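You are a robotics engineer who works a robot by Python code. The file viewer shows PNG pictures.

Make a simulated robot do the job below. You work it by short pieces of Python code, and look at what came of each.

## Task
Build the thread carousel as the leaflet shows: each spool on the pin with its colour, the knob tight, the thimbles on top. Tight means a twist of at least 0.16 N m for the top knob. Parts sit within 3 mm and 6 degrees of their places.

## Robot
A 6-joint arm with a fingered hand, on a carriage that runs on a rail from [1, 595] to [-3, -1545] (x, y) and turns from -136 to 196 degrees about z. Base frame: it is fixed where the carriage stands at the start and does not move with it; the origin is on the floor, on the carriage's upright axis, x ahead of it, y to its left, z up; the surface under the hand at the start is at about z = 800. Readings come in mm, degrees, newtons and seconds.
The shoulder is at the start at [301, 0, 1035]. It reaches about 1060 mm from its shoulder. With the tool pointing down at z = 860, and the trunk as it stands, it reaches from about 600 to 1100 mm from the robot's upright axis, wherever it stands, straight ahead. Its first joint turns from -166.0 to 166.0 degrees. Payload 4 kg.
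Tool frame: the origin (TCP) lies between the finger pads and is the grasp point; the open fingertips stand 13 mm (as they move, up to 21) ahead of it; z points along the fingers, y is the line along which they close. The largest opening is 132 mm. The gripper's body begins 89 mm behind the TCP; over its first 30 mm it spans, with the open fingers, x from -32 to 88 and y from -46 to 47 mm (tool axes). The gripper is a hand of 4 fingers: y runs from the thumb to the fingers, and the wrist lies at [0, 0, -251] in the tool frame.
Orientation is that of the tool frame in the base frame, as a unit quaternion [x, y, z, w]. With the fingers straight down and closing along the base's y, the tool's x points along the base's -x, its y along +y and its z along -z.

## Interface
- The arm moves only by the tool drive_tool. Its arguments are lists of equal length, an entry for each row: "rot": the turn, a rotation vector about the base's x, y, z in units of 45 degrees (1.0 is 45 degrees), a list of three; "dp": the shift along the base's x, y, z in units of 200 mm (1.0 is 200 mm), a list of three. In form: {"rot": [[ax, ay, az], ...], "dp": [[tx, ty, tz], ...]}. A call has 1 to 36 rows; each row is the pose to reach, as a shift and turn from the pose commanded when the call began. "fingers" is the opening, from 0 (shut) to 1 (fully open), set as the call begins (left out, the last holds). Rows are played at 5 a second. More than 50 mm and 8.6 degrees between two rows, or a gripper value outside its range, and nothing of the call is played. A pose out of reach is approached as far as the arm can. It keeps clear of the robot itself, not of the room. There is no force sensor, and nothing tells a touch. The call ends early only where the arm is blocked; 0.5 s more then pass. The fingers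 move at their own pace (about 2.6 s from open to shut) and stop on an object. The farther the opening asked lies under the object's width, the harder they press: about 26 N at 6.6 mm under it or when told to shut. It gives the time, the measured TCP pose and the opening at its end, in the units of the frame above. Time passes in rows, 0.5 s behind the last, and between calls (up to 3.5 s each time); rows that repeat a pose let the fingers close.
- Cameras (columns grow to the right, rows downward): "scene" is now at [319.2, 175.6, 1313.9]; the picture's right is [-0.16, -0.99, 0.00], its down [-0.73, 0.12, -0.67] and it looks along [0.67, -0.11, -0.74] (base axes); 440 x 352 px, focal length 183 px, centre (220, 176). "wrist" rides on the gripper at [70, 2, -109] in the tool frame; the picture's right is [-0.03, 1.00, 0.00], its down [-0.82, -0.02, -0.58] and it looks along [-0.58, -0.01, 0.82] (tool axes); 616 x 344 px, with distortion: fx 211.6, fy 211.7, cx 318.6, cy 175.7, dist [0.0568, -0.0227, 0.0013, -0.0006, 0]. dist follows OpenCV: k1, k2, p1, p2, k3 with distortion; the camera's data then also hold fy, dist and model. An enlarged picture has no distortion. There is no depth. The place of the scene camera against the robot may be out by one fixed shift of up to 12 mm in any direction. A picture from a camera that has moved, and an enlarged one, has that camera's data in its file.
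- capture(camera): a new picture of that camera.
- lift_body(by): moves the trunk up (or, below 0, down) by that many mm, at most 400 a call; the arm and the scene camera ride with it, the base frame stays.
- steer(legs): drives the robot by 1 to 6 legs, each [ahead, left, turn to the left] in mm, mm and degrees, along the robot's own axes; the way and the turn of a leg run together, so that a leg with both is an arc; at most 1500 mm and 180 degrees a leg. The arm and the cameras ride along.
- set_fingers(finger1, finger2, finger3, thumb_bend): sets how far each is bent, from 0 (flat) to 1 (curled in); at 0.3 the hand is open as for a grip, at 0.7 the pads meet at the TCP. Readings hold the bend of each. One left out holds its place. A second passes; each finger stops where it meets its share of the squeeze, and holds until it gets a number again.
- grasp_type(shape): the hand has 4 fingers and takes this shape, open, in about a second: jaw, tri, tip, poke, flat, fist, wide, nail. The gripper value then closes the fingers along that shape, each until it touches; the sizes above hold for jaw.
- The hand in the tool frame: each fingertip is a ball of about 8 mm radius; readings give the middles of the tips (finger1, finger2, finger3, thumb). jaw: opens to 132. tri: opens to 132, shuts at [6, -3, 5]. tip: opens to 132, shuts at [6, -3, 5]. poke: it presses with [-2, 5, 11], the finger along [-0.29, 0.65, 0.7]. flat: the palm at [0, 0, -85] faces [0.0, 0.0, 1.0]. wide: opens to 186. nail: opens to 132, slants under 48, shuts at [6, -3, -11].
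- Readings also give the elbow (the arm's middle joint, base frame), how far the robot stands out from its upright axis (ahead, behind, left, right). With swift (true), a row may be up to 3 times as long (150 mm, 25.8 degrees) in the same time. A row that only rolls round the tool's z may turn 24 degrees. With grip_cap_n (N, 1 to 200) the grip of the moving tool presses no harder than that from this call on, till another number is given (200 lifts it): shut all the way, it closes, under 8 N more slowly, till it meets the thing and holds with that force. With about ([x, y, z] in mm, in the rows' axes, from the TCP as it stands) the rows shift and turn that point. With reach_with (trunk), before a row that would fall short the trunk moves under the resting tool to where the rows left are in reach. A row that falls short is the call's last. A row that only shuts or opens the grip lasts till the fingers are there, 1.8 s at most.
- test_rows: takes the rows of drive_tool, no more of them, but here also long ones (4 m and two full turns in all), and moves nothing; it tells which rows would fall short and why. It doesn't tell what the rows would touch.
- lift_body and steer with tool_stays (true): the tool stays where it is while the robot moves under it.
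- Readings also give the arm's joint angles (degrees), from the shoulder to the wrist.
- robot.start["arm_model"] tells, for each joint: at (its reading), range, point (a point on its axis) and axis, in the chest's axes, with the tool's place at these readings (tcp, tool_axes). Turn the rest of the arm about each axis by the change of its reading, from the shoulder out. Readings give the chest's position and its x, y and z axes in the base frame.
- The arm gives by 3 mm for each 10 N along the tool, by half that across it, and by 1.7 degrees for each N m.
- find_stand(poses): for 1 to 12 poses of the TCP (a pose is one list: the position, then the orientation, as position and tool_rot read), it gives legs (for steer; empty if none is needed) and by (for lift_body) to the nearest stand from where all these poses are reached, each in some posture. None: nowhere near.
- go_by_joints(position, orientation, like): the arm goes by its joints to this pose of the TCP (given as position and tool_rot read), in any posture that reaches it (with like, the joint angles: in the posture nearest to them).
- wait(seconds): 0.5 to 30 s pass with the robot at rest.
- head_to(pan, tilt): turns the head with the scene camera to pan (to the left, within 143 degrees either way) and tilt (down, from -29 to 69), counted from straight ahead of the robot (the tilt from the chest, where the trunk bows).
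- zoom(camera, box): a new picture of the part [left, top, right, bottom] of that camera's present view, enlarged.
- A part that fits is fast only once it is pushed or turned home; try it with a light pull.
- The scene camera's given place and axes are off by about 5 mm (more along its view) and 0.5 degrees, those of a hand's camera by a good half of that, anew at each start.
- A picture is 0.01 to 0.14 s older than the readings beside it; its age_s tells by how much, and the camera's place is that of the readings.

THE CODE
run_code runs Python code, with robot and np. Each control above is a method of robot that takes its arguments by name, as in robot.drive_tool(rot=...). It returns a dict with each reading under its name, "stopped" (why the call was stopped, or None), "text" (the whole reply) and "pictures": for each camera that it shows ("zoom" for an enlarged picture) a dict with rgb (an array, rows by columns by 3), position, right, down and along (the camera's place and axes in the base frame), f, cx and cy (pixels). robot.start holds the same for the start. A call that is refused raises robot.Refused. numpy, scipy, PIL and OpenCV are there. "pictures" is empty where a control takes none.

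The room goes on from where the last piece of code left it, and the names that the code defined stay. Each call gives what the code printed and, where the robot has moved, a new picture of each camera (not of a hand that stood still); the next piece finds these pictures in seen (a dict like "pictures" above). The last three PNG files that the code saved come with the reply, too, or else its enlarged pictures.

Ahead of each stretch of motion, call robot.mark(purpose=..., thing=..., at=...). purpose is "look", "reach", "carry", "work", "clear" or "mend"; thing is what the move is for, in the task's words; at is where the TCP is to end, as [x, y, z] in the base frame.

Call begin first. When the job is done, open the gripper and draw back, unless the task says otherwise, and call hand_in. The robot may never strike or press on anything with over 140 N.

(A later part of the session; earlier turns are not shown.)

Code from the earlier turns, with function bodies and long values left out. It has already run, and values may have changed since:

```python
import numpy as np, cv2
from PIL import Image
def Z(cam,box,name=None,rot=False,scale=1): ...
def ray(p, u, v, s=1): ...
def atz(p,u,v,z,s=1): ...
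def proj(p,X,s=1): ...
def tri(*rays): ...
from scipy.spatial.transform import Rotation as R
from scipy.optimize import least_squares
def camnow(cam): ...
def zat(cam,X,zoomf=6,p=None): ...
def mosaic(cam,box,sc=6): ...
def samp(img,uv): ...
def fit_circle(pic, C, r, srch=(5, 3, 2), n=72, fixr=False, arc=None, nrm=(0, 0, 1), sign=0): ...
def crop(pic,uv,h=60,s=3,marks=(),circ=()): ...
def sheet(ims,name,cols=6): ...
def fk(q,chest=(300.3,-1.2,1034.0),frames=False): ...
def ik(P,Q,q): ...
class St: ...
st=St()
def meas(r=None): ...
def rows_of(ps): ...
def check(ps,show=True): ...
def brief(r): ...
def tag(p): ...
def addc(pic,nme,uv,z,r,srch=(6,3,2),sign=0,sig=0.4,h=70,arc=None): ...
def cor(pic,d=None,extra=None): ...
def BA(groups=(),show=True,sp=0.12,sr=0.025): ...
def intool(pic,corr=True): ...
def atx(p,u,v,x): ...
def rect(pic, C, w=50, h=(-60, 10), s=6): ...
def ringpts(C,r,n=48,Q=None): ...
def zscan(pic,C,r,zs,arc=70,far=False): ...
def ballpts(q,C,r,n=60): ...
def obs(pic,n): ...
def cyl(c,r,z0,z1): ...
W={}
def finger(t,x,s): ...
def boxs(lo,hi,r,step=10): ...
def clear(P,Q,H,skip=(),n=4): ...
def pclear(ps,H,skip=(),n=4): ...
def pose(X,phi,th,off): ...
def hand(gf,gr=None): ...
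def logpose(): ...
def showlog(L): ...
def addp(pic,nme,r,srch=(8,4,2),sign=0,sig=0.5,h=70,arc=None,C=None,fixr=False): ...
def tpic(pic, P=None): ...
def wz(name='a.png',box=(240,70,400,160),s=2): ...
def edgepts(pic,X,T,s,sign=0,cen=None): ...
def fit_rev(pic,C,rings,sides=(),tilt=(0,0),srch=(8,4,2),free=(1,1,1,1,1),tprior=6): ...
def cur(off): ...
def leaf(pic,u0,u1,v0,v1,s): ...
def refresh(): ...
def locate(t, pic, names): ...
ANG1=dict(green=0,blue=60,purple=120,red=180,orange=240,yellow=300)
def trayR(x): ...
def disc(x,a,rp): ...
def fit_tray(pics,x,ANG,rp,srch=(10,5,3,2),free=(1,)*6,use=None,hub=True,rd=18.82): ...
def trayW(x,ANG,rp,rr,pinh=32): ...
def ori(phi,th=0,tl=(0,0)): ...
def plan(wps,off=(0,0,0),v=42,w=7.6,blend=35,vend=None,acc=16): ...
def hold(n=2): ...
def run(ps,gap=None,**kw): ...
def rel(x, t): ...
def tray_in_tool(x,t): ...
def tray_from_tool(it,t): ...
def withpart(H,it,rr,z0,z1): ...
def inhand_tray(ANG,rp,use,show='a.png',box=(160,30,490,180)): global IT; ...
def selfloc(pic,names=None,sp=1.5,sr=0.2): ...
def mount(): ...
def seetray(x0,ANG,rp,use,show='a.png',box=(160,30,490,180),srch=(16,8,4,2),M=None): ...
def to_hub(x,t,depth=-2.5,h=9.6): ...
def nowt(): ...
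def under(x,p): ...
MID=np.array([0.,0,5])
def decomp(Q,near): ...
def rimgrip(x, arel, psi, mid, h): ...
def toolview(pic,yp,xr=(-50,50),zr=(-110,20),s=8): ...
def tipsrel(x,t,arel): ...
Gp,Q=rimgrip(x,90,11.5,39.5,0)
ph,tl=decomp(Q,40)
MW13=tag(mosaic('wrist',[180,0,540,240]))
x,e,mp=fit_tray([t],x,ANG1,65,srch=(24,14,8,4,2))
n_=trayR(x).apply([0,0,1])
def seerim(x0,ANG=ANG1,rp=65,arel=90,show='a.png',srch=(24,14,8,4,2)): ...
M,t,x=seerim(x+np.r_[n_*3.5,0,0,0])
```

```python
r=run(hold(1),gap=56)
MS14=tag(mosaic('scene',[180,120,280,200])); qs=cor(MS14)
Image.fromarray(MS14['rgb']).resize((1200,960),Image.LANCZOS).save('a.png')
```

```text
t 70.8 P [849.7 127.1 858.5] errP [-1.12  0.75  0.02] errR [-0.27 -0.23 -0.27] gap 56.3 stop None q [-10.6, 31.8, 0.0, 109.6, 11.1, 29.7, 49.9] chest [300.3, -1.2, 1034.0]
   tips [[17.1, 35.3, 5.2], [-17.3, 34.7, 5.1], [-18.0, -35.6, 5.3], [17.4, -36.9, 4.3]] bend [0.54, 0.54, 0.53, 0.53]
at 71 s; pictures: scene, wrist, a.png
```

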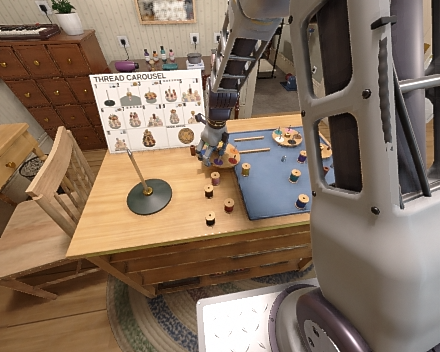

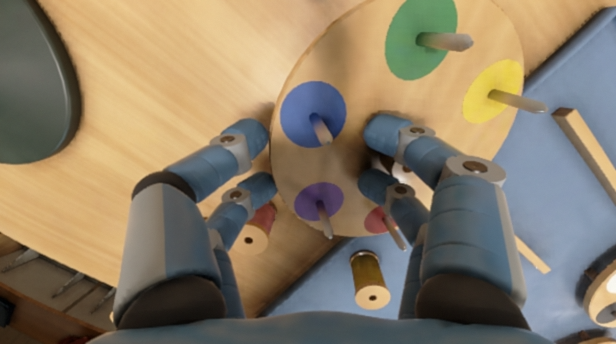

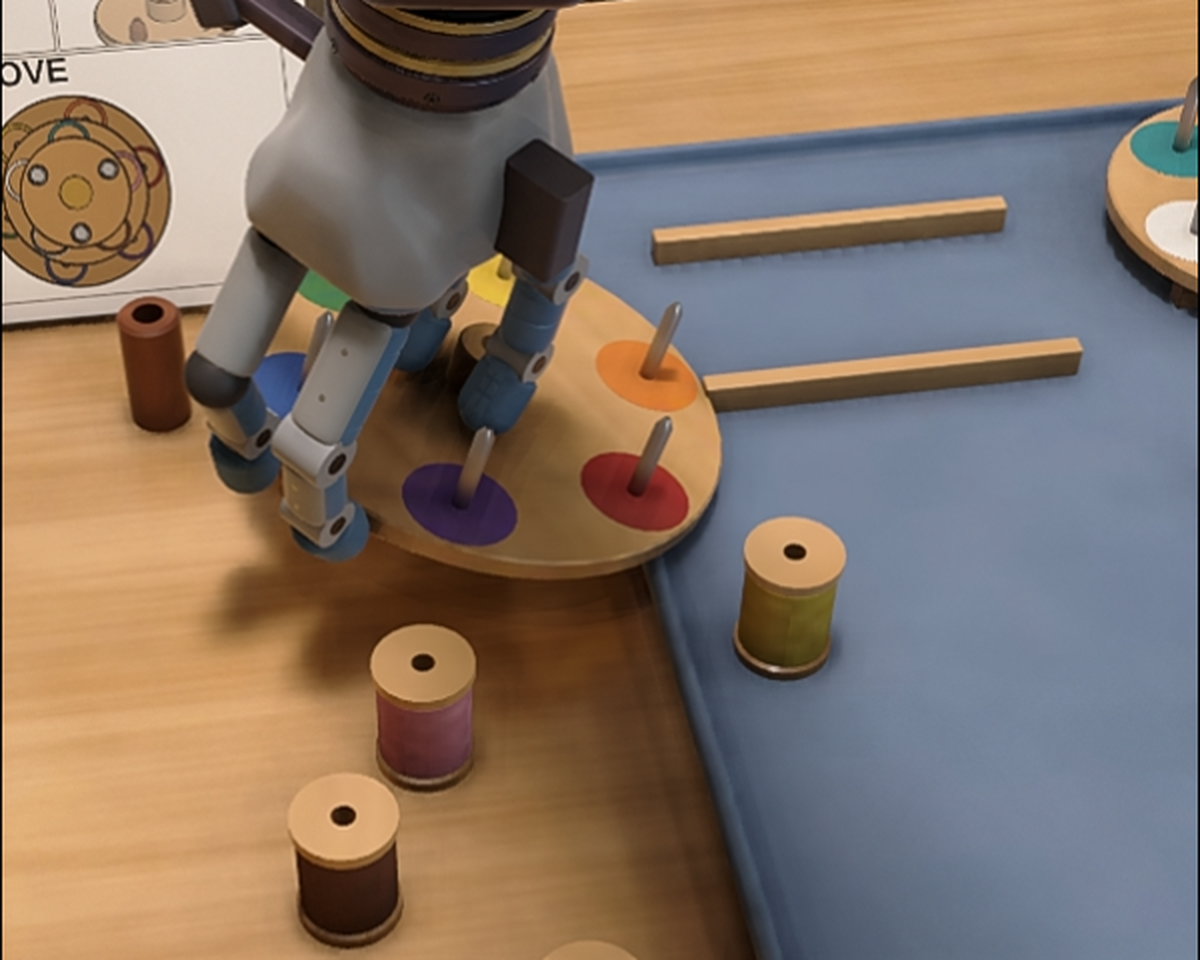

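```python
px=[(qs,0.5,dict(orange=(648,374),purple=(459,503),red=(635,491)))]
x=least_squares(lambda x:np.r_[np.concatenate([proj(p,disc(x,ANG1[n],65))[0]-np.array(uv)*k for p,k,D in px for n,uv in D.items()]),(x[3:]-[16,0,43])*0.1],[890,90,842,16,0,43]).x; print(x.round(1))
x1,e,mp1=fit_tray([qs],x,ANG1,65,use=[('orange','purple','red')],hub=False); print(x1.round(2),e)
M,t,x=seerim(x1)
```

```text
[ 8.849e+02  8.800e+01  8.409e+02  1.660e+01 -7.000e-01  4.360e+01]
[ 8.8692e+02  8.7990e+01  8.3886e+02  1.6390e+01 -4.1000e-01  4.3770e+01] 0.08
tray [ 8.8619e+02  8.6370e+01  8.4025e+02  1.6440e+01 -3.3000e-01  4.3880e+01] 0.69 bottom [886.24  88.64 832.58] in tool [-3.41 53.36 17.96] shift [ 0.58 -2.33  0.68]
  tips [[19.9, 21.0, 8.5], [21.2, -13.3, 8.8], [89.9, -12.6, -6.1], [90.6, 22.8, -5.7]]
at 71 s; pictures: a.png
```

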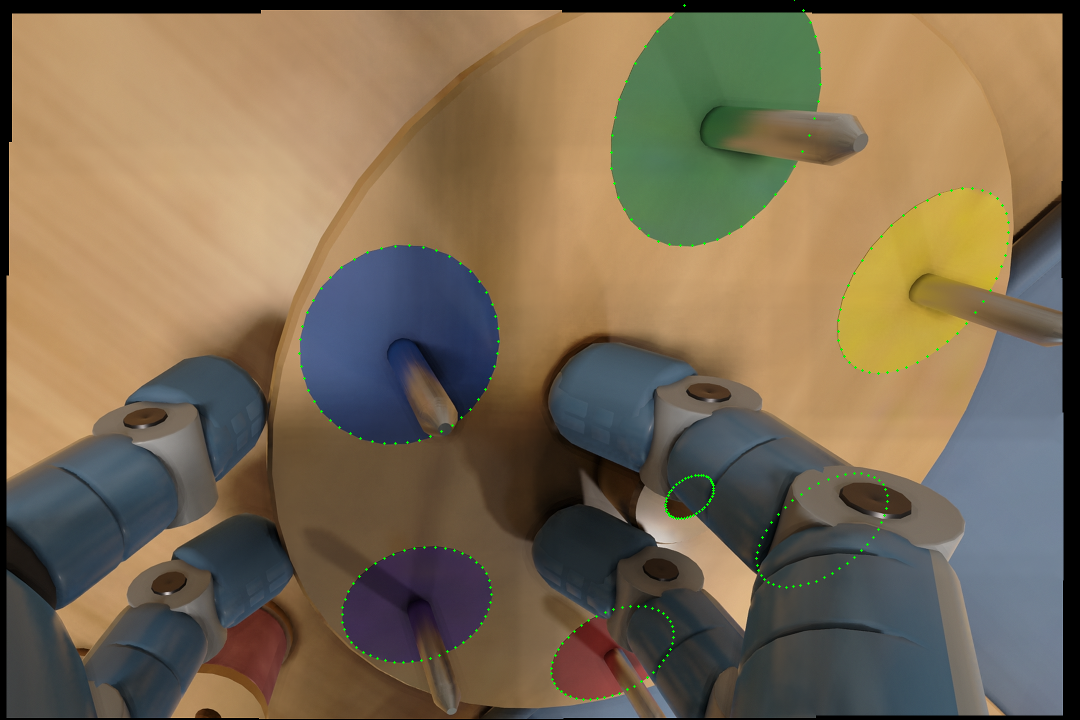

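```python
XT=x.copy(); n_=trayR(x).apply([0,0,1]); ea=trayR(x).apply([0,1,0])
W['hub1plate']=trayW(XT,ANG1,65,85.4); W['hub1']=[cyl(XT[:3]+trayR(XT).apply([0,0,h]),12.3,XT[2]+h-2,XT[2]+h+2) for h in(2,6,10,14)]
Gp,Q=rimgrip(x,90,10,43.2,0.5); ph,tl=decomp(Q,40); X=cur(MID)
ps=plan([(X+ea*4+n_*2,st.phi,0,5,st.tl),(X+ea*3+n_*24,st.phi,0,8,st.tl)],off=MID,blend=3); print(pclear(ps,hand(55),(),5))
r=run(ps)
ps=plan([(Gp+n_*26,ph,0,4,tl),(Gp+n_*12,ph,0,4,tl),(Gp,ph,0,5,tl)],off=MID,blend=8); print(len(ps),pclear(ps[5:],hand(100),(),5))
r=run(ps,gap=100,grip_cap_n=20)
M,t,x=seerim(x)
```

```text
[(1.1, 'f1', 'hub1plate', 0), (1.9, 'f2', 'hub1plate', 0), (4.7, 'f2', 'hub1', 0), (4.8, 'th', 'hub1plate', 0), (5.1, 'f3', 'hub1plate', 0)]
t 72.0 P [849.7 122.9 882.2] errP [1.1  1.27 0.1 ] errR [-0.27 -0.23 -0.27] gap 55.9 stop None q [-10.1, 29.4, 0.0, 109.3, 10.4, 32.4, 50.2] chest [300.4, -1.2, 1034.0]
   tips [[18.2, 35.9, 4.8], [-17.3, 34.7, 5.1], [-18.0, -35.6, 5.3], [17.9, -36.4, 4.6]] bend [0.53, 0.53, 0.53, 0.53]
10 [(0.5, 'f2', 'hub1plate', 4), (0.9, 'f1', 'hub1', 4), (1.1, 'f1', 'hub1plate', 4), (1.1, 'f2', 'hub1', 4), (11.6, 'th', 'hub1plate', 2)]
t 74.3 P [855.1 114.5 854.7] errP [-0.49 -0.83  0.43] errR [-0.19  0.2  -0.2 ] gap 98.4 stop None q [-8.2, 32.7, 0.0, 108.6, 15.2, 31.1, 43.0] chest [300.3, -1.2, 1034.0]
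   tips [[18.8, 57.0, 6.3], [-17.8, 56.7, 6.0], [-17.7, -56.5, 4.6], [17.9, -58.1, 6.8]] bend [0.4, 0.4, 0.4, 0.41]
tray [ 8.8616e+02  8.8130e+01  8.3863e+02  1.6500e+01 -3.4000e-01  4.3910e+01] 0.79 bottom [886.21  90.4  830.96] in tool [ 0.98 41.19 14.87] shift [-1.51 -0.49 -1.07]
  tips [[-14.1, 17.8, 11.2], [-13.6, -18.8, 11.5], [98.1, -18.3, -6.9], [99.1, 17.3, -9.5]]
at 74 s; pictures: scene, wrist, a.png
```

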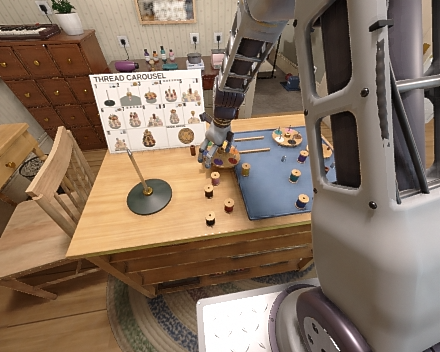

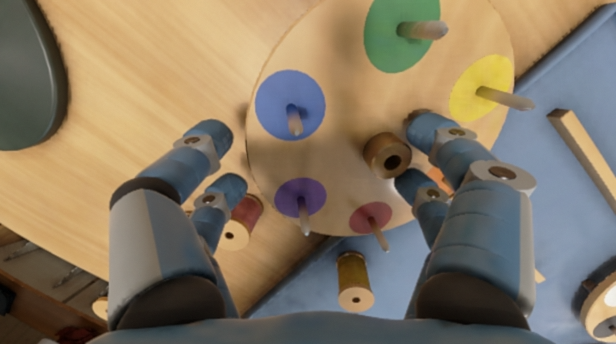

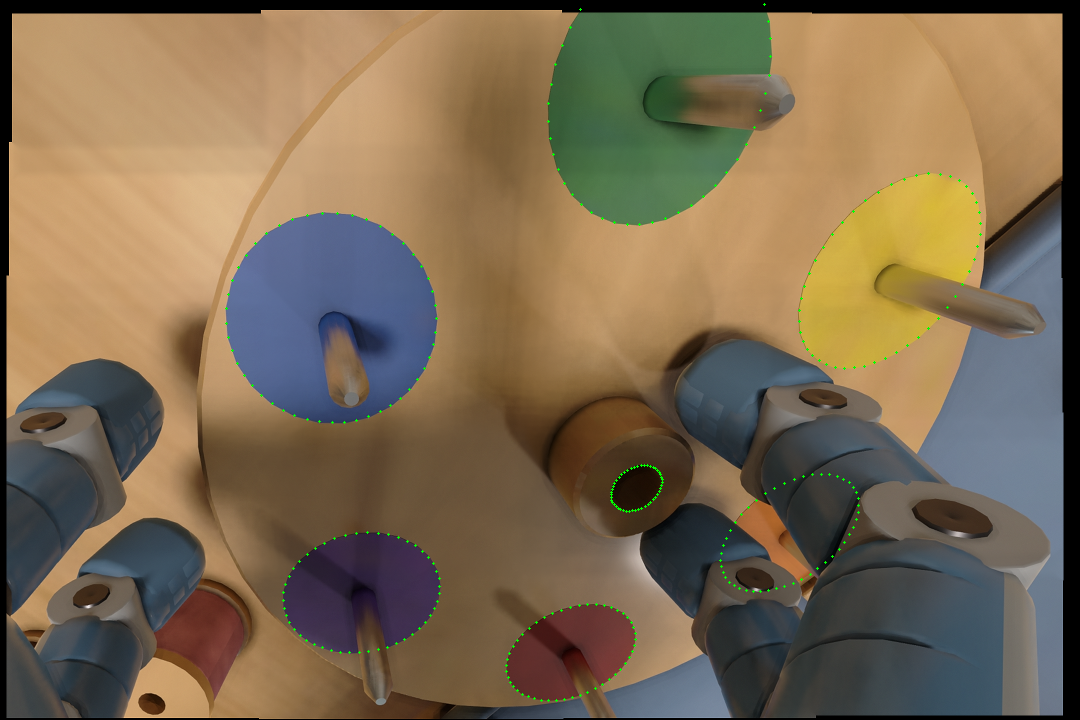

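```python
r=run(plan([(cur(MID)-n_*1.3,ph,0,3,tl)],off=MID)+[],grip_cap_n=7.5)
r=run(hold(7),gap=77.5)
M,t,x=seerim(x)
```

```text
t 74.8 P [855.9 116.2 853.6] errP [0.3  0.5  0.58] errR [-0.19  0.2  -0.2 ] gap 98.4 stop None q [-8.3, 32.9, 0.0, 108.6, 15.2, 31.0, 43.1] chest [300.4, -1.2, 1034.0]
   tips [[18.8, 57.0, 6.3], [-17.8, 56.7, 6.0], [-17.7, -56.5, 4.6], [17.9, -58.1, 6.8]] bend [0.4, 0.4, 0.4, 0.41]
t 77.5 P [853.7 116.8 854. ] errP [-1.9   1.1   0.98] errR [-0.13  0.11 -0.41] gap 65.3 stop None q [-8.4, 32.8, 0.0, 108.7, 15.3, 31.0, 43.2] chest [300.2, -1.1, 1034.0]
   tips [[17.8, 37.0, 5.4], [-18.2, 36.7, 5.2], [-18.3, -41.6, 5.0], [18.7, -43.2, 5.5]] bend [0.53, 0.52, 0.49, 0.49]
tray [ 8.8880e+02  8.6130e+01  8.3855e+02  1.6510e+01 -1.6000e-01  4.3780e+01] 0.79 bottom [888.82  88.4  830.88] in tool [ 1.64 44.67 13.73] shift [ 0.19 -3.32 -0.29]
  tips [[9.0, 16.2, 6.8], [9.4, -19.8, 7.0], [86.5, -19.6, -6.8], [87.9, 17.4, -7.5]]
at 78 s; pictures: scene, wrist, a.png
```

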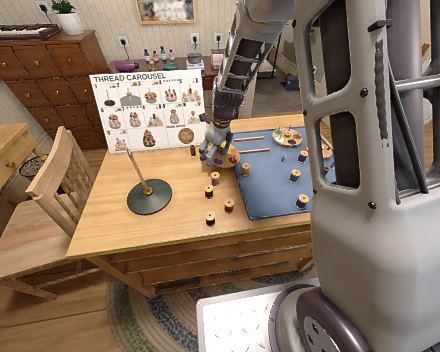

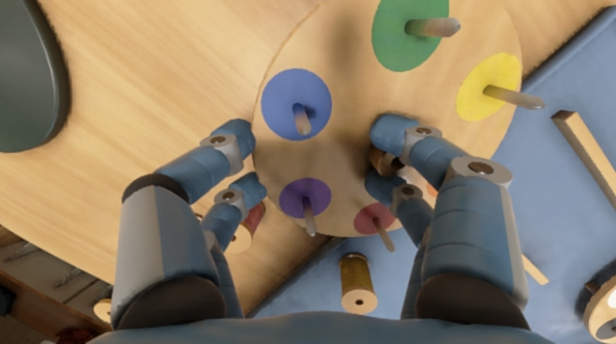

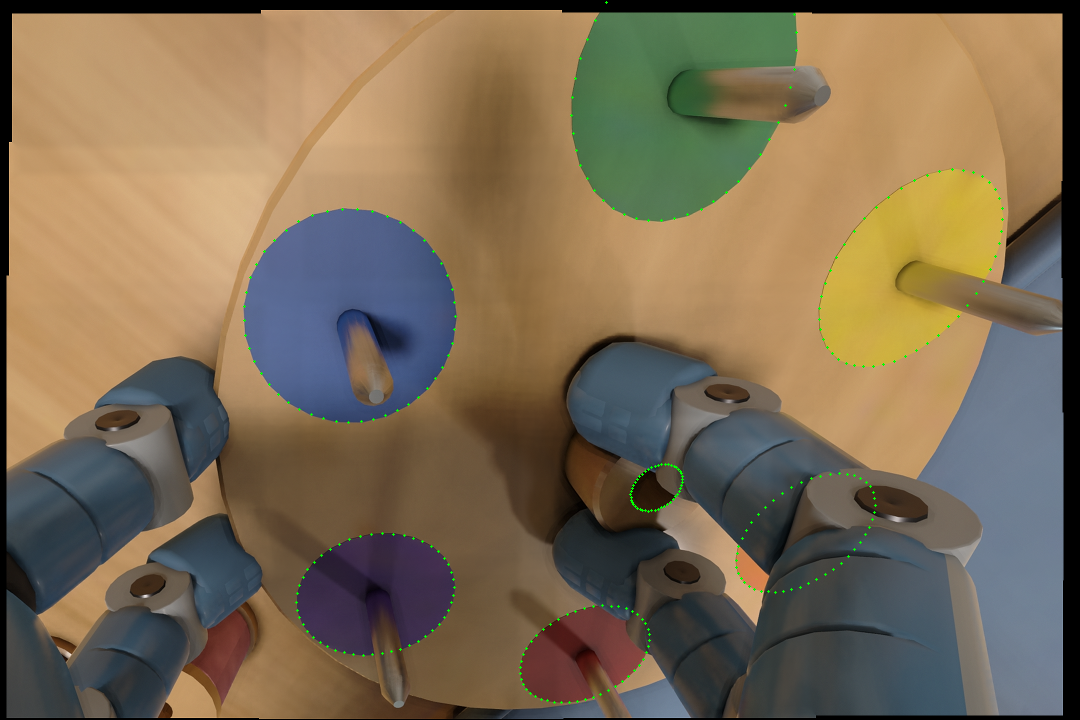

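```python
ea=trayR(x).apply([0,1,0]); X=cur(MID)
r=run(plan([(X+ea*5+n_*1.5,st.phi,0,2.5,st.tl),(X+ea*5+n_*24,st.phi,0,8,st.tl)],off=MID,blend=2),gap=70,grip_cap_n=20)
M,t,x=seerim(x)
```

```text
t 78.9 P [853.  112.4 876.9] errP [ 1.    0.03 -0.16] errR [-0.25  0.05 -0.21] gap 69.7 stop None q [-8.1, 30.3, 0.0, 108.6, 14.3, 33.4, 44.0] chest [300.4, -1.2, 1034.0]
   tips [[18.2, 41.6, 5.3], [-18.7, 42.5, 5.5], [-18.0, -42.2, 5.1], [18.7, -43.2, 5.5]] bend [0.49, 0.49, 0.49, 0.49]
tray [ 8.8595e+02  8.6370e+01  8.4026e+02  1.6300e+01 -1.9000e-01  4.4980e+01] 0.63 bottom [885.98  88.61 832.58] in tool [ 0.06 43.2  36.28] shift [ 0.09 -1.39  1.47]
  tips [[6.6, 18.3, 30.2], [6.5, -18.6, 30.2], [89.9, -16.1, 15.7], [90.0, 20.6, 15.1]]
at 79 s; pictures: scene, wrist, a.png
```

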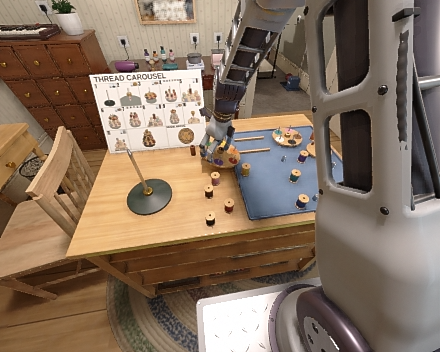

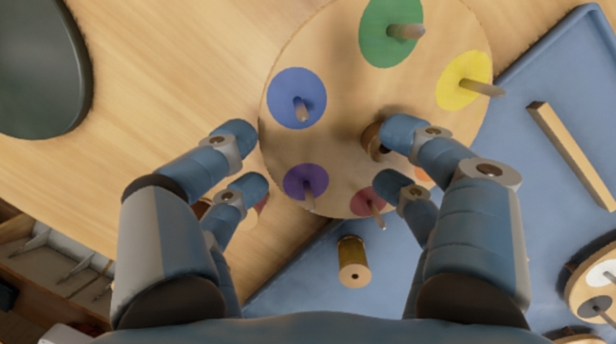

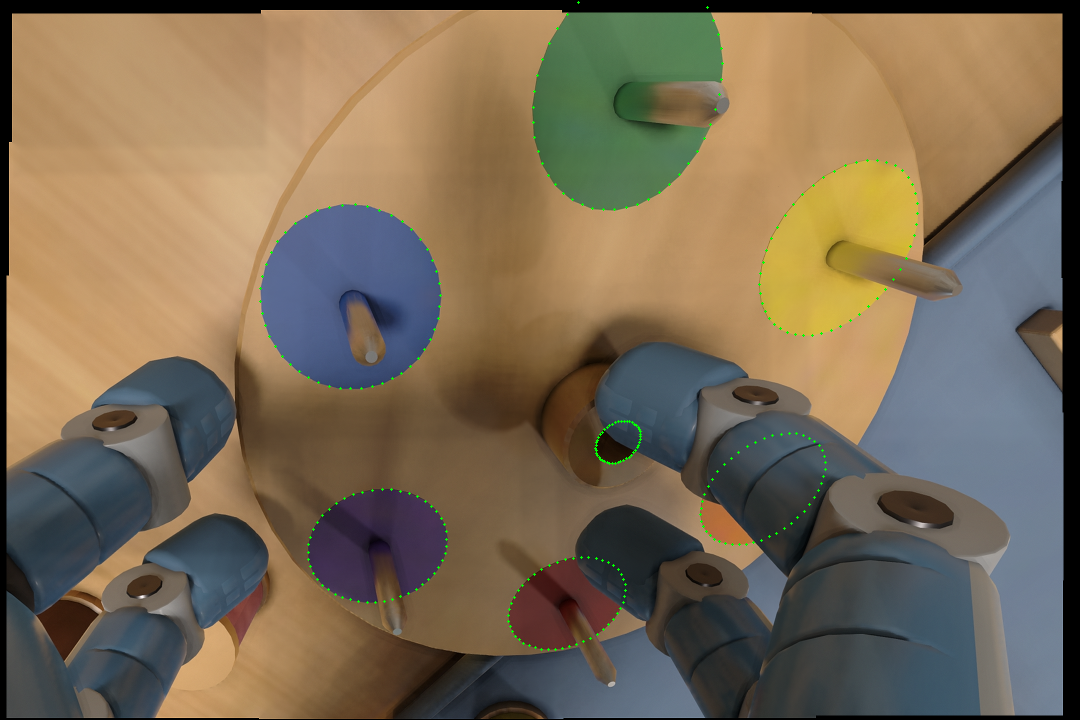

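```python
XT=x.copy(); n_=trayR(x).apply([0,0,1])
W['hub1plate']=trayW(XT,ANG1,65,85.4); W['hub1']=[cyl(XT[:3]+trayR(XT).apply([0,0,h]),12.3,XT[2]+h-2,XT[2]+h+2) for h in(2,6,10,14)]
ph=x[5]; tl=x[3:5].copy(); X=cur(MID)
ps=plan([(X+n_*24,ph,0,14,(st.tl+tl)/2),(x[:3]+n_*46,ph,0,14,tl),(x[:3]+n_*24,ph,0,12,tl),(x[:3]+n_*10,ph,0,6,tl)],off=MID,blend=12); print(len(ps),pclear(ps[:5],hand(66),(),3),pclear(ps[4:],hand(24),(),4))
r=run(ps,gap=24)
def seecage(x0,ANG=ANG1,rp=65,show='a.png',srch=(24,14,8,4,2),box=(150,0,490,230),use=None,hub=False):
    M=tag(mosaic('wrist',list(box))); t=tpic(M)
    x,e,mp=fit_tray([t],x0,ANG,rp,srch=srch,use=use and [use],hub=hub); it=tray_in_tool(x,t)
    print('tray',x.round(2),e,'bottom',(x[:3]+trayR(x).apply([0,0,-8])).round(2),'hub mid in tool',(it[0]+it[1].apply([0,0,8])).round(2),'plate z',it[0][2].round(2),'shift',(t['position']-cor(M)['position']).round(2))
    if show:
        im=M['rgb'].copy()
        for q in mp[0]: cv2.circle(im,(int(q[0]),int(q[1])),2,(0,255,0),-1)
        Image.fromarray(im).resize((im.shape[1]//2,im.shape[0]//2),Image.LANCZOS).save(show)
    return M,t,x
M,t,x=seecage(x)
```

```text
9 [(9.1, 'f3', 'hub1plate', 3), (9.1, 'th', 'hub1plate', 3), (13.5, 'f2', 'hub1', 0)] [(0.1, 'f1', 'hub1plate', 4), (0.1, 'th', 'hub1plate', 4), (0.2, 'f2', 'hub1plate', 4), (0.2, 'f3', 'hub1plate', 4)]
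t 81.1 P [886.4  82.4 854.5] errP [ 0.5   0.24 -0.15] errR [-0.14 -0.05 -0.25] gap 23.8 stop None q [-1.1, 38.6, 0.0, 97.9, 23.1, 45.3, 29.8] chest [300.4, -1.2, 1034.0]
   tips [[17.4, 20.0, 5.0], [-18.2, 19.9, 5.5], [-18.0, -20.3, 4.7], [17.6, -19.5, 5.6]] bend [0.63, 0.63, 0.63, 0.62]
tray [ 8.8670e+02  8.7620e+01  8.3911e+02  1.6440e+01 -2.5000e-01  4.4890e+01] 0.98 bottom [886.74  89.89 831.44] hub mid in tool [ 1.12 -0.12  8.46] plate z 16.46 shift [ 0.26 -0.73  0.42]
at 81 s; pictures: scene, wrist, a.png
```

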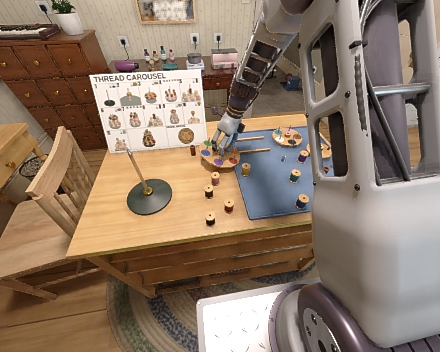

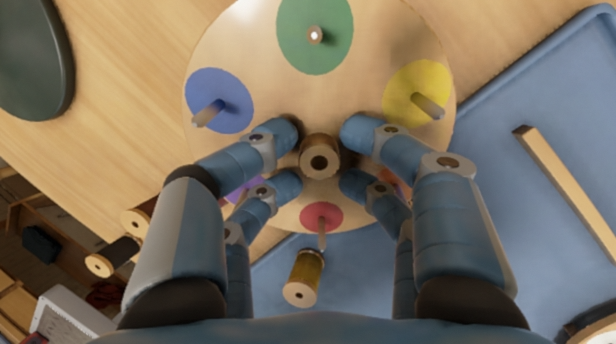

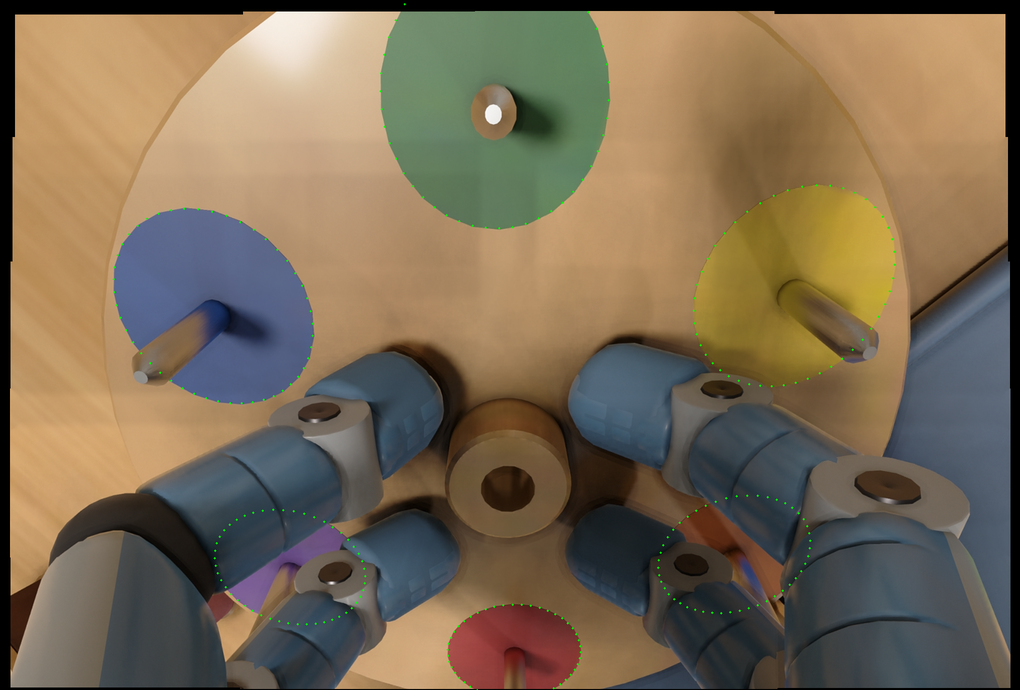

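```python
r=run(plan([(cur(MID)+st.Q.apply([0.8,0,2.8]),ph,0,3,tl)],off=MID))
r=run(hold(4),gap=0,grip_cap_n=15)
M,t,x=seecage(x,use=('green','blue','yellow','red'))
```

```text
t 81.6 P [888.3  83.1 852.4] errP [ 1.82 -0.39  0.27] errR [-0.14 -0.05 -0.25] gap 23.8 stop None q [-1.3, 38.9, 0.0, 97.6, 23.1, 45.1, 29.9] chest [300.4, -1.2, 1034.0]
   tips [[17.4, 20.0, 5.0], [-18.2, 19.9, 5.5], [-18.0, -20.3, 4.7], [17.6, -19.5, 5.6]] bend [0.63, 0.63, 0.63, 0.62]
t 83.8 P [888.   83.2 852.1] errP [ 1.52 -0.29 -0.03] errR [-0.14 -0.04 -0.35] gap 0.1 stop None q [-1.3, 38.9, 0.0, 97.7, 23.1, 45.1, 29.9] chest [300.4, -1.2, 1034.0]
   tips [[17.1, 5.7, 3.9], [-18.1, 5.3, 3.9], [-18.2, -4.7, 5.3], [18.1, -4.6, 3.3]] bend [0.71, 0.71, 0.71, 0.72]
tray [ 8.8690e+02  8.7350e+01  8.3921e+02  1.6520e+01 -2.0000e-01  4.4630e+01] 0.97 bottom [886.93  89.63 831.54] hub mid in tool [0.31 0.21 5.48] plate z 13.48 shift [-1.16 -0.3   0.03]
at 84 s; pictures: scene, wrist, a.png
```

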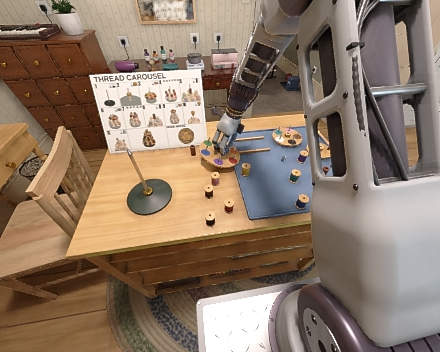

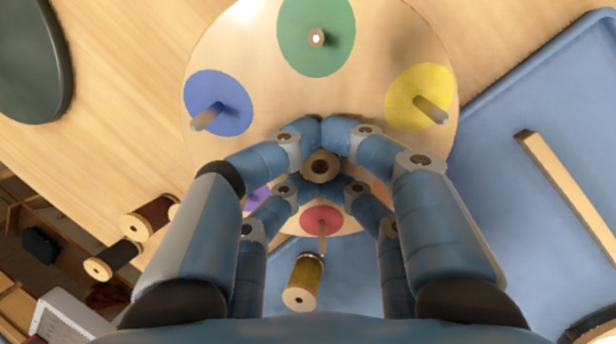

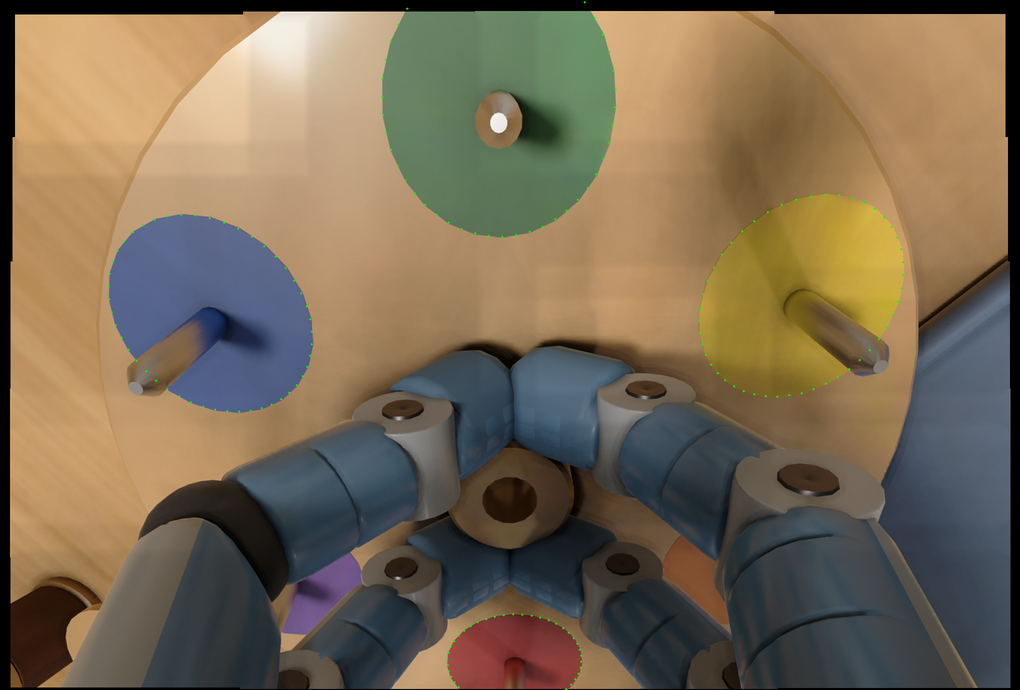

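```python
IT=tray_in_tool(x,t); UC=('green','blue','yellow','red')
r=run(plan([(cur(MID)+n_*6,ph,0,2.5,tl)],off=MID))
M,t,x=seecage(tray_from_tool(IT,nowt()),use=UC,show=None,srch=(40,24,14,8,4,2))
r=robot.wait(seconds=3.0); st.r=r; brief(r)
M,t,x=seecage(x,use=UC)
```

```text
t 84.9 P [885.9  82.7 858.2] errP [-0.56  0.9   0.31] errR [-0.14 -0.04 -0.35] gap 0.1 stop None q [-1.2, 38.4, 0.0, 97.6, 22.9, 45.7, 30.2] chest [300.4, -1.2, 1034.0]
   tips [[17.1, 5.7, 3.9], [-18.1, 5.3, 3.9], [-18.2, -4.7, 5.3], [18.1, -4.6, 3.3]] bend [0.71, 0.71, 0.71, 0.72]
tray [8.8689e+02 8.6030e+01 8.4454e+02 1.8500e+01 4.4000e-01 4.7270e+01] 1.02 bottom [886.83  88.57 836.95] hub mid in tool [0.34 0.3  6.01] plate z 14.0 shift [-0.47 -0.67 -0.06]
t 87.9 P [885.9  82.8 858.7] errP [-0.56  1.    0.81] errR [-0.14 -0.05 -0.25] gap 0.1 stop None q [-1.2, 38.3, 0.0, 97.6, 22.9, 45.7, 30.2] chest [300.4, -1.2, 1034.0]
   tips [[17.1, 5.7, 3.9], [-18.1, 5.3, 3.9], [-18.2, -4.7, 5.3], [18.1, -4.6, 3.3]] bend [0.71, 0.71, 0.71, 0.72]
tray [8.8690e+02 8.6020e+01 8.4453e+02 1.8390e+01 3.6000e-01 4.7360e+01] 1.02 bottom [886.85  88.55 836.94] hub mid in tool [0.35 0.29 6.01] plate z 14.0 shift [-0.49 -0.77 -0.45]
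at 88 s; pictures: scene, wrist, a.png
```

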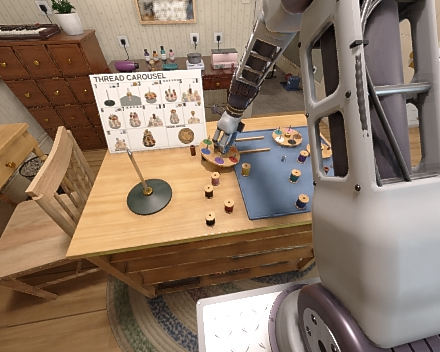

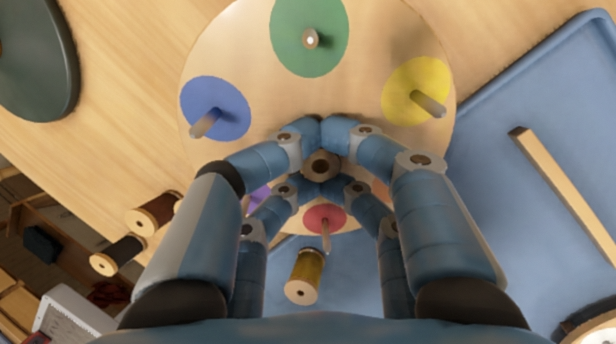

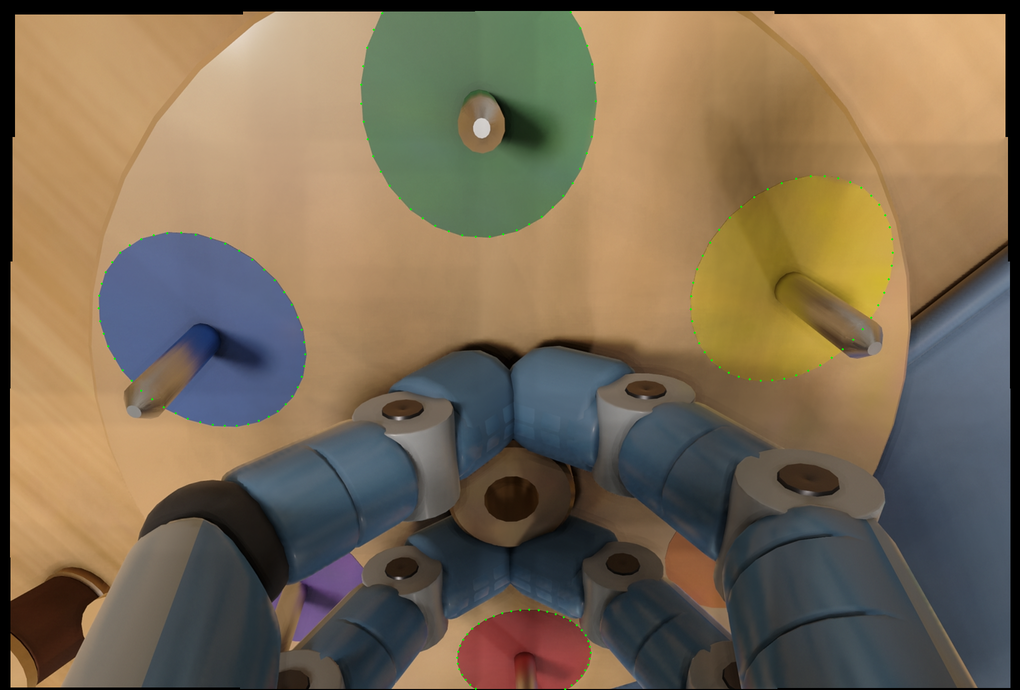

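```python
IT=tray_in_tool(x,t); OFF=IT[0]+IT[1].apply([0,0,-8])
def level_for(it,yaw,near):
    # tool orientation that holds the part level at this yaw
    return decomp(R.from_euler('z',yaw,degrees=True)*it[1].inv(),near)
ph,tl=level_for(IT,x[5],st.phi); print(ph,tl)
robot.mark(purpose='carry',thing='big tray',at=[732,359,935])
X=cur(OFF)
r=run(plan([(X+n_*8,st.phi,0,8,st.tl),(X+n_*8+[0,0,22],ph,0,12,tl)],off=OFF,w=5,blend=4))
M,t,x=seecage(tray_from_tool(IT,nowt()),use=UC,srch=(40,24,14,8,4,2))
```

```text
44.79235029471219 [-2.33421745 -0.7596427 ]
t 89.6 P [887.9  86.8 888.1] errP [ 1.69  0.2  -0.55] errR [ 0.05 -0.31 -0.22] gap 0.1 stop None q [-9.4, 35.7, 0.0, 95.2, -3.2, 48.7, 56.8] chest [300.4, -1.2, 1034.0]
   tips [[17.1, 5.7, 3.9], [-17.9, 4.5, 3.2], [-18.3, -4.3, 5.7], [18.1, -4.6, 3.3]] bend [0.71, 0.72, 0.72, 0.72]
tray [885.85  88.02 873.75  -1.41  -2.29  47.88] 0.62 bottom [886.16  87.82 865.76] hub mid in tool [ 0.76 -1.9   6.83] plate z 14.82 shift [-1.97 -1.1  -0.91]
at 90 s; pictures: scene, wrist, a.png
```

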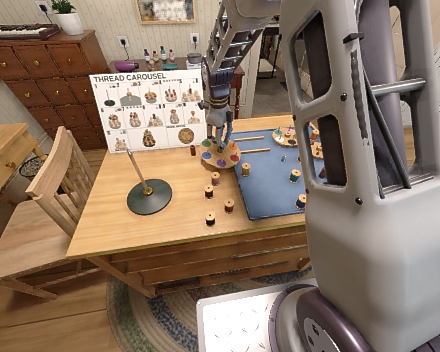

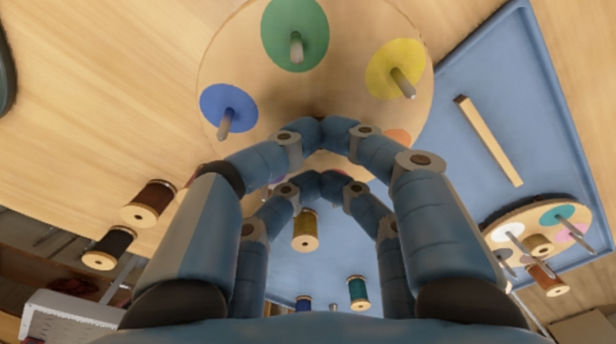

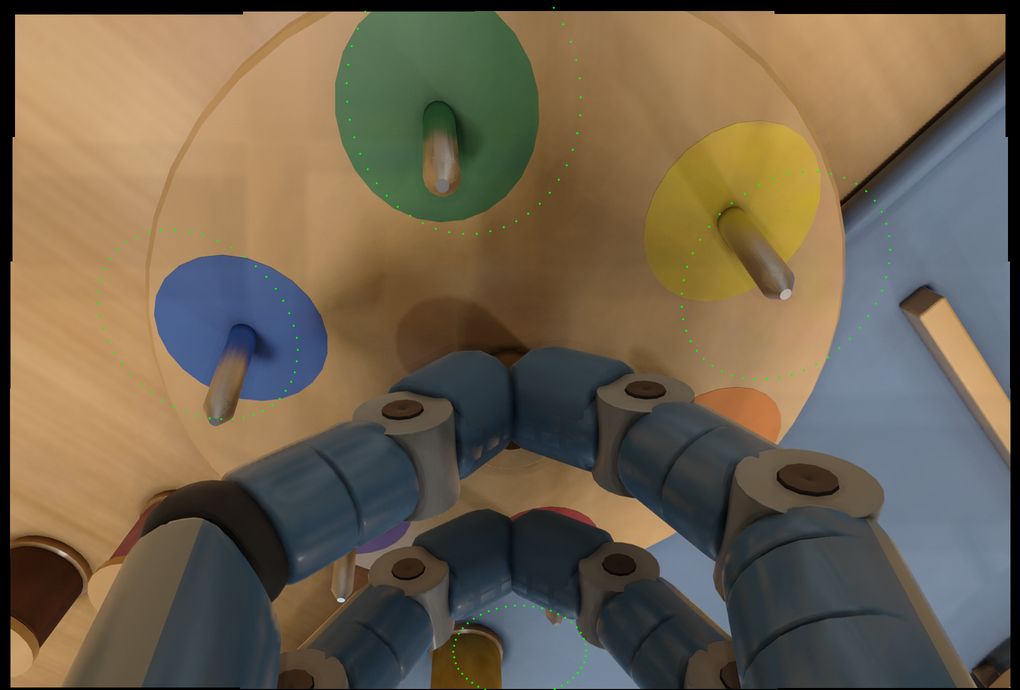

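```python
MS15=tag(mosaic('scene',[180,120,280,200])); qs=cor(MS15)
Image.fromarray(MS15['rgb']).resize((1200,960),Image.LANCZOS).save('b.png')
t=tpic(M)
D=dict(green=(440,115),blue=(241,331),yellow=(733,215))
x=least_squares(lambda x:np.r_[np.concatenate([proj(t,disc(x,ANG1[n],65))[0]-np.array(uv)*2 for n,uv in D.items()]),(x[3:]-[16,0,50])*0.5],[886,86,840,16,0,50]).x; print(x.round(1))
x,e,mp=fit_tray([t],x,ANG1,65,srch=(24,14,8,4,2),use=[('green','blue','yellow')],hub=False); print(x.round(2),e)
```

```text
[889.2  87.4 840.5  13.7  -8.9  55. ]
[888.08  86.15 841.67  10.32  -7.16  55.28] 0.62
at 90 s; pictures: b.png
```

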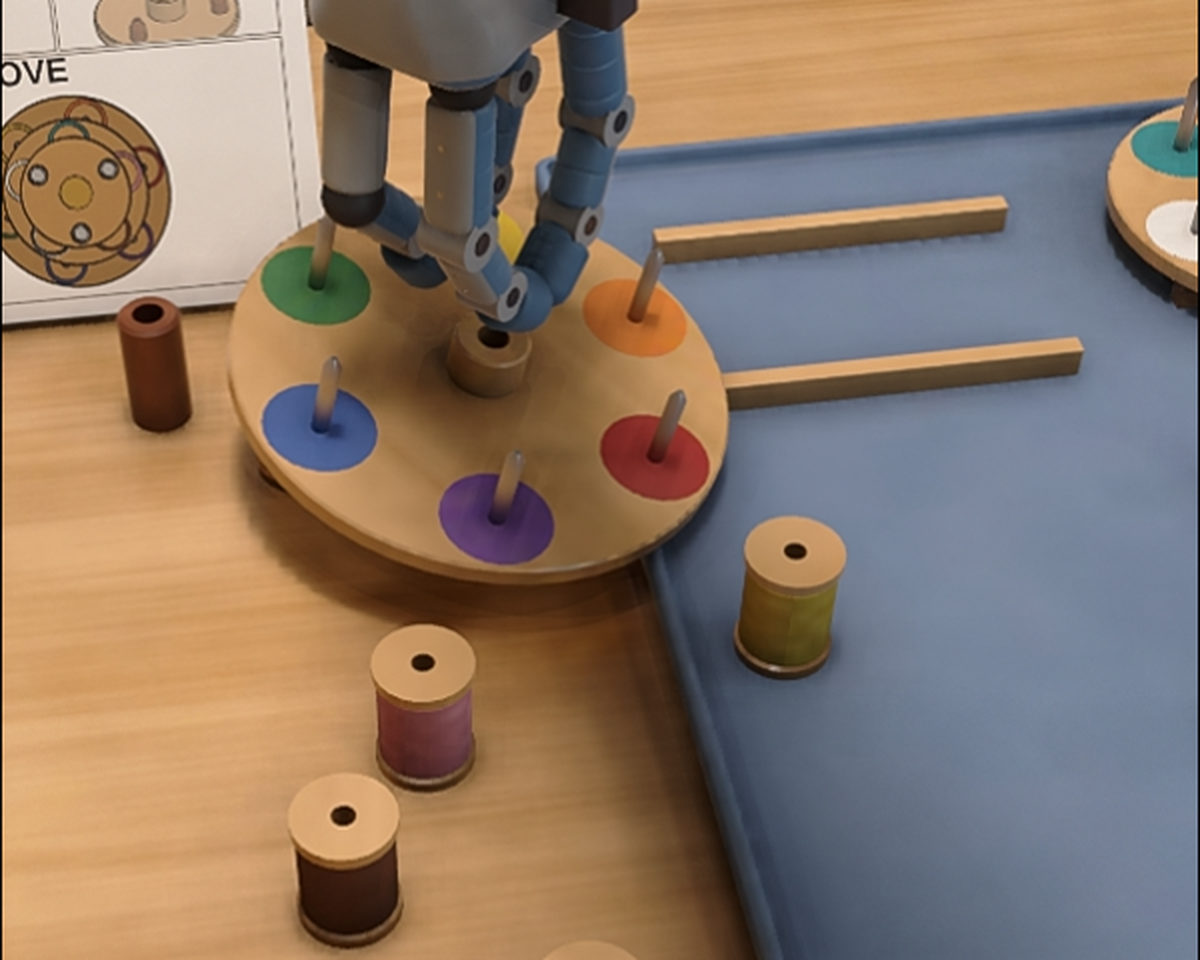

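```python
px=dict(green=(316,285),blue=(320,427),purple=(497,518),red=(655,457),orange=(635,317))
xs=least_squares(lambda x:np.concatenate([proj(qs,disc(x,ANG1[n],65))[0]-np.array(uv)*0.5 for n,uv in px.items()]),x).x
xs,e,mp1=fit_tray([qs],xs,ANG1,65,use=[tuple(px)]); print(xs.round(2),e)
print('green foot edge',atz(qs,262/2,477/2,803).round(1),'underside there',under(xs,atz(qs,262/2,477/2,803)))
Image.fromarray(crop(MS15,(140,240),40,10)).save('a.png')
print([ (n,round(under(xs,p),1)) for n,p in (('stick end',(895,30)),('rim near',(815,40)),('g',(890,130)),('g2',(880,145)))])
print('stick',atz(qs,705/2,378/2,820).round(1),atz(qs,1078/2,343/2,820).round(1))
```

```text
[889.85  87.45 841.69  10.44  -7.4   55.27] 0.08
green foot edge [890.4 164.8 803. ] underside there 849.9569181852892
[('stick end', np.float64(825.6)), ('rim near', np.float64(816.9)), ('g', np.float64(843.4)), ('g2', np.float64(844.9))]
stick [898.6   7.2 820. ] [ 896.6 -128.5  820. ]
at 90 s; pictures: a.png
```

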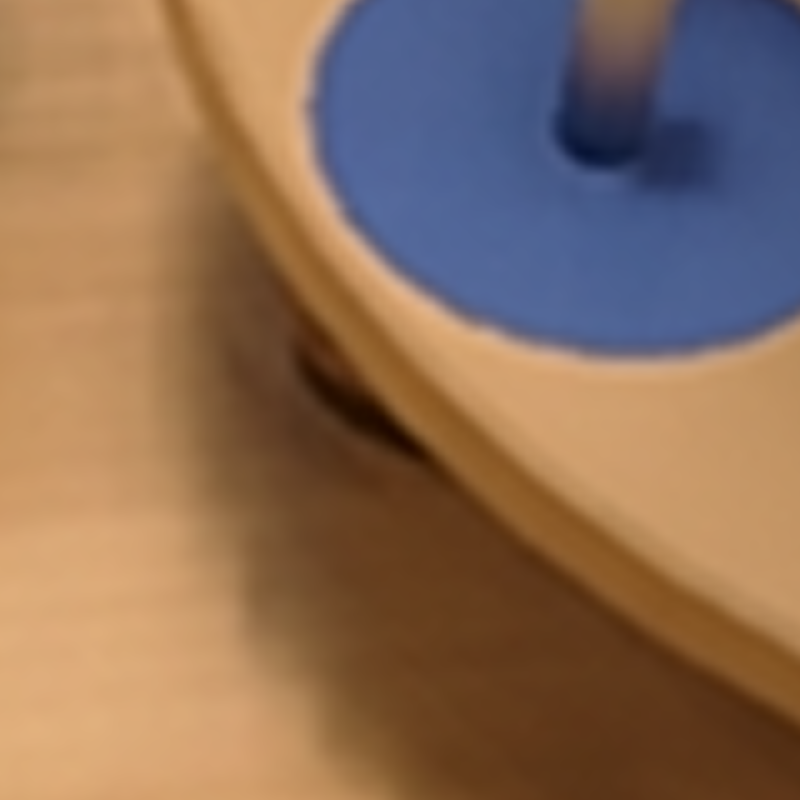

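```python
XT=x.copy(); n_=trayR(x).apply([0,0,1])
W['hub1plate']=trayW(XT,ANG1,65,85.4); W['hub1']=[cyl(XT[:3]+trayR(XT).apply([0,0,h]),12.3,XT[2]+h-2,XT[2]+h+2) for h in(2,6,10,14)]
ph=x[5]+30; tl=x[3:5].copy(); PINC=np.array([18.3,0,5])
ps=plan([(x[:3]+n_*40,ph,0,8,tl),(x[:3]+n_*11,ph,0,7,tl)],off=PINC,blend=10,w=5); print(len(ps),pclear(ps,hand(36),(),4))
robot.mark(purpose='mend',thing='big tray',at=ps[-1][0].round().tolist())
r=run(ps,gap=36)
U0=('green','blue','yellow','purple')
M,t,x=seecage(x,use=U0,hub=True,srch=(40,24,14,8,4,2))
```

```text
14 [(1.1, 'f1', 'hub1plate', 13), (1.3, 'f2', 'hub1plate', 13), (1.3, 'f3', 'hub1plate', 13), (1.7, 'th', 'hub1plate', 13)]
t 92.7 P [885.1  65.4 854.4] errP [0.29 0.03 0.56] errR [ 0.07  0.34 -0.3 ] gap 35.1 stop None q [-2.2, 35.4, 0.0, 103.7, 17.8, 34.8, -6.9] chest [300.3, -1.2, 1034.0]
   tips [[17.5, 26.7, 5.7], [-18.2, 26.6, 4.3], [-18.0, -26.9, 4.7], [19.1, -25.9, 6.0]] bend [0.59, 0.59, 0.59, 0.6]
tray [888.71  85.83 841.95  10.46  -7.4   55.21] 1.02 bottom [889.73  87.27 834.15] hub mid in tool [18.05  0.55  7.75] plate z 15.75 shift [-0.1  -0.34  0.56]
at 93 s; pictures: scene, wrist, a.png
```

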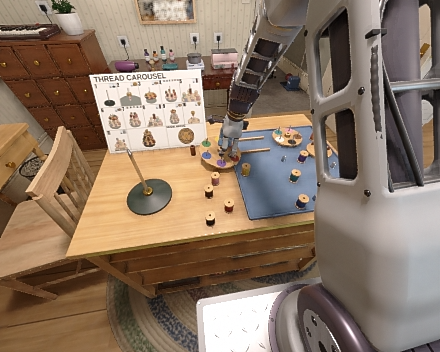

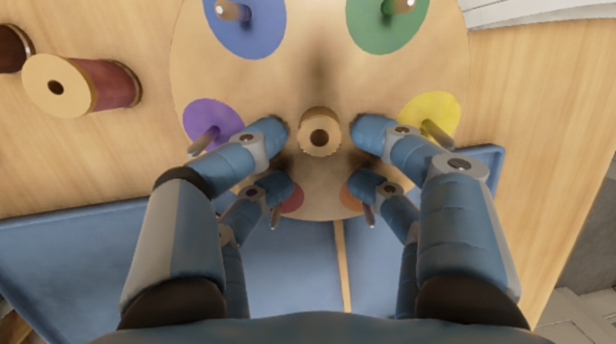

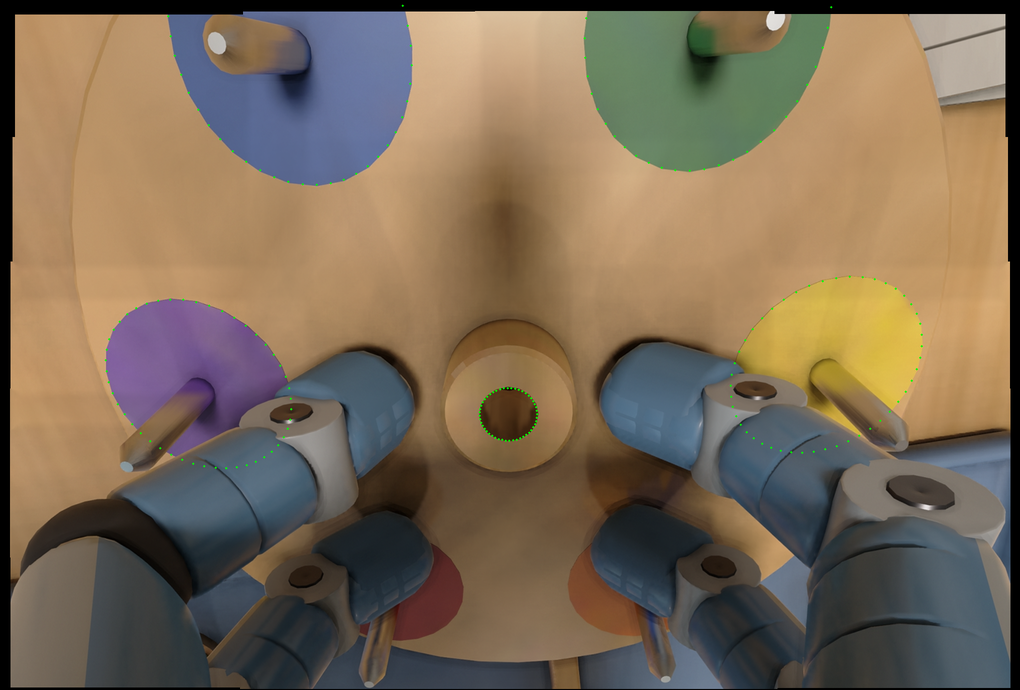

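```python
r=run(plan([(cur(PINC)+st.Q.apply([-0.1,0.5,2.2]),ph,0,3,tl)],off=PINC))
r=run(hold(3),gap=0,grip_cap_n=7.5)
M,t,x=seecage(x,use=U0,hub=True,show=None)
```

```text
t 93.4 P [885.7  64.8 853. ] errP [ 0.13 -0.82  1.27] errR [ 0.07  0.34 -0.3 ] gap 35.1 stop None q [-2.2, 35.6, 0.0, 103.6, 17.8, 34.7, -6.9] chest [300.4, -1.2, 1034.0]
   tips [[17.5, 26.7, 5.7], [-18.2, 26.6, 4.3], [-18.0, -26.9, 4.7], [19.1, -25.9, 6.0]] bend [0.59, 0.59, 0.59, 0.6]
t 94.9 P [885.6  64.9 852.7] errP [ 0.03 -0.72  0.97] errR [ 0.07  0.34 -0.3 ] gap 14.6 stop None q [-2.2, 35.6, 0.0, 103.6, 17.8, 34.7, -7.0] chest [300.3, -1.2, 1034.0]
   tips [[18.6, 20.9, 4.8], [-17.5, 7.5, 5.0], [-17.4, -10.4, 5.6], [18.9, -19.6, 5.9]] bend [0.62, 0.7, 0.69, 0.64]
tray [889.09  85.85 841.74  10.39  -5.95  55.39] 0.98 bottom [889.92  87.3  833.91] hub mid in tool [18.2   0.64  5.79] plate z 13.79 shift [-0.74 -2.08 -0.8 ]
at 95 s; pictures: scene, wrist, 1021_zoom.png, 1022_zoom.png, 1023_zoom.png
```

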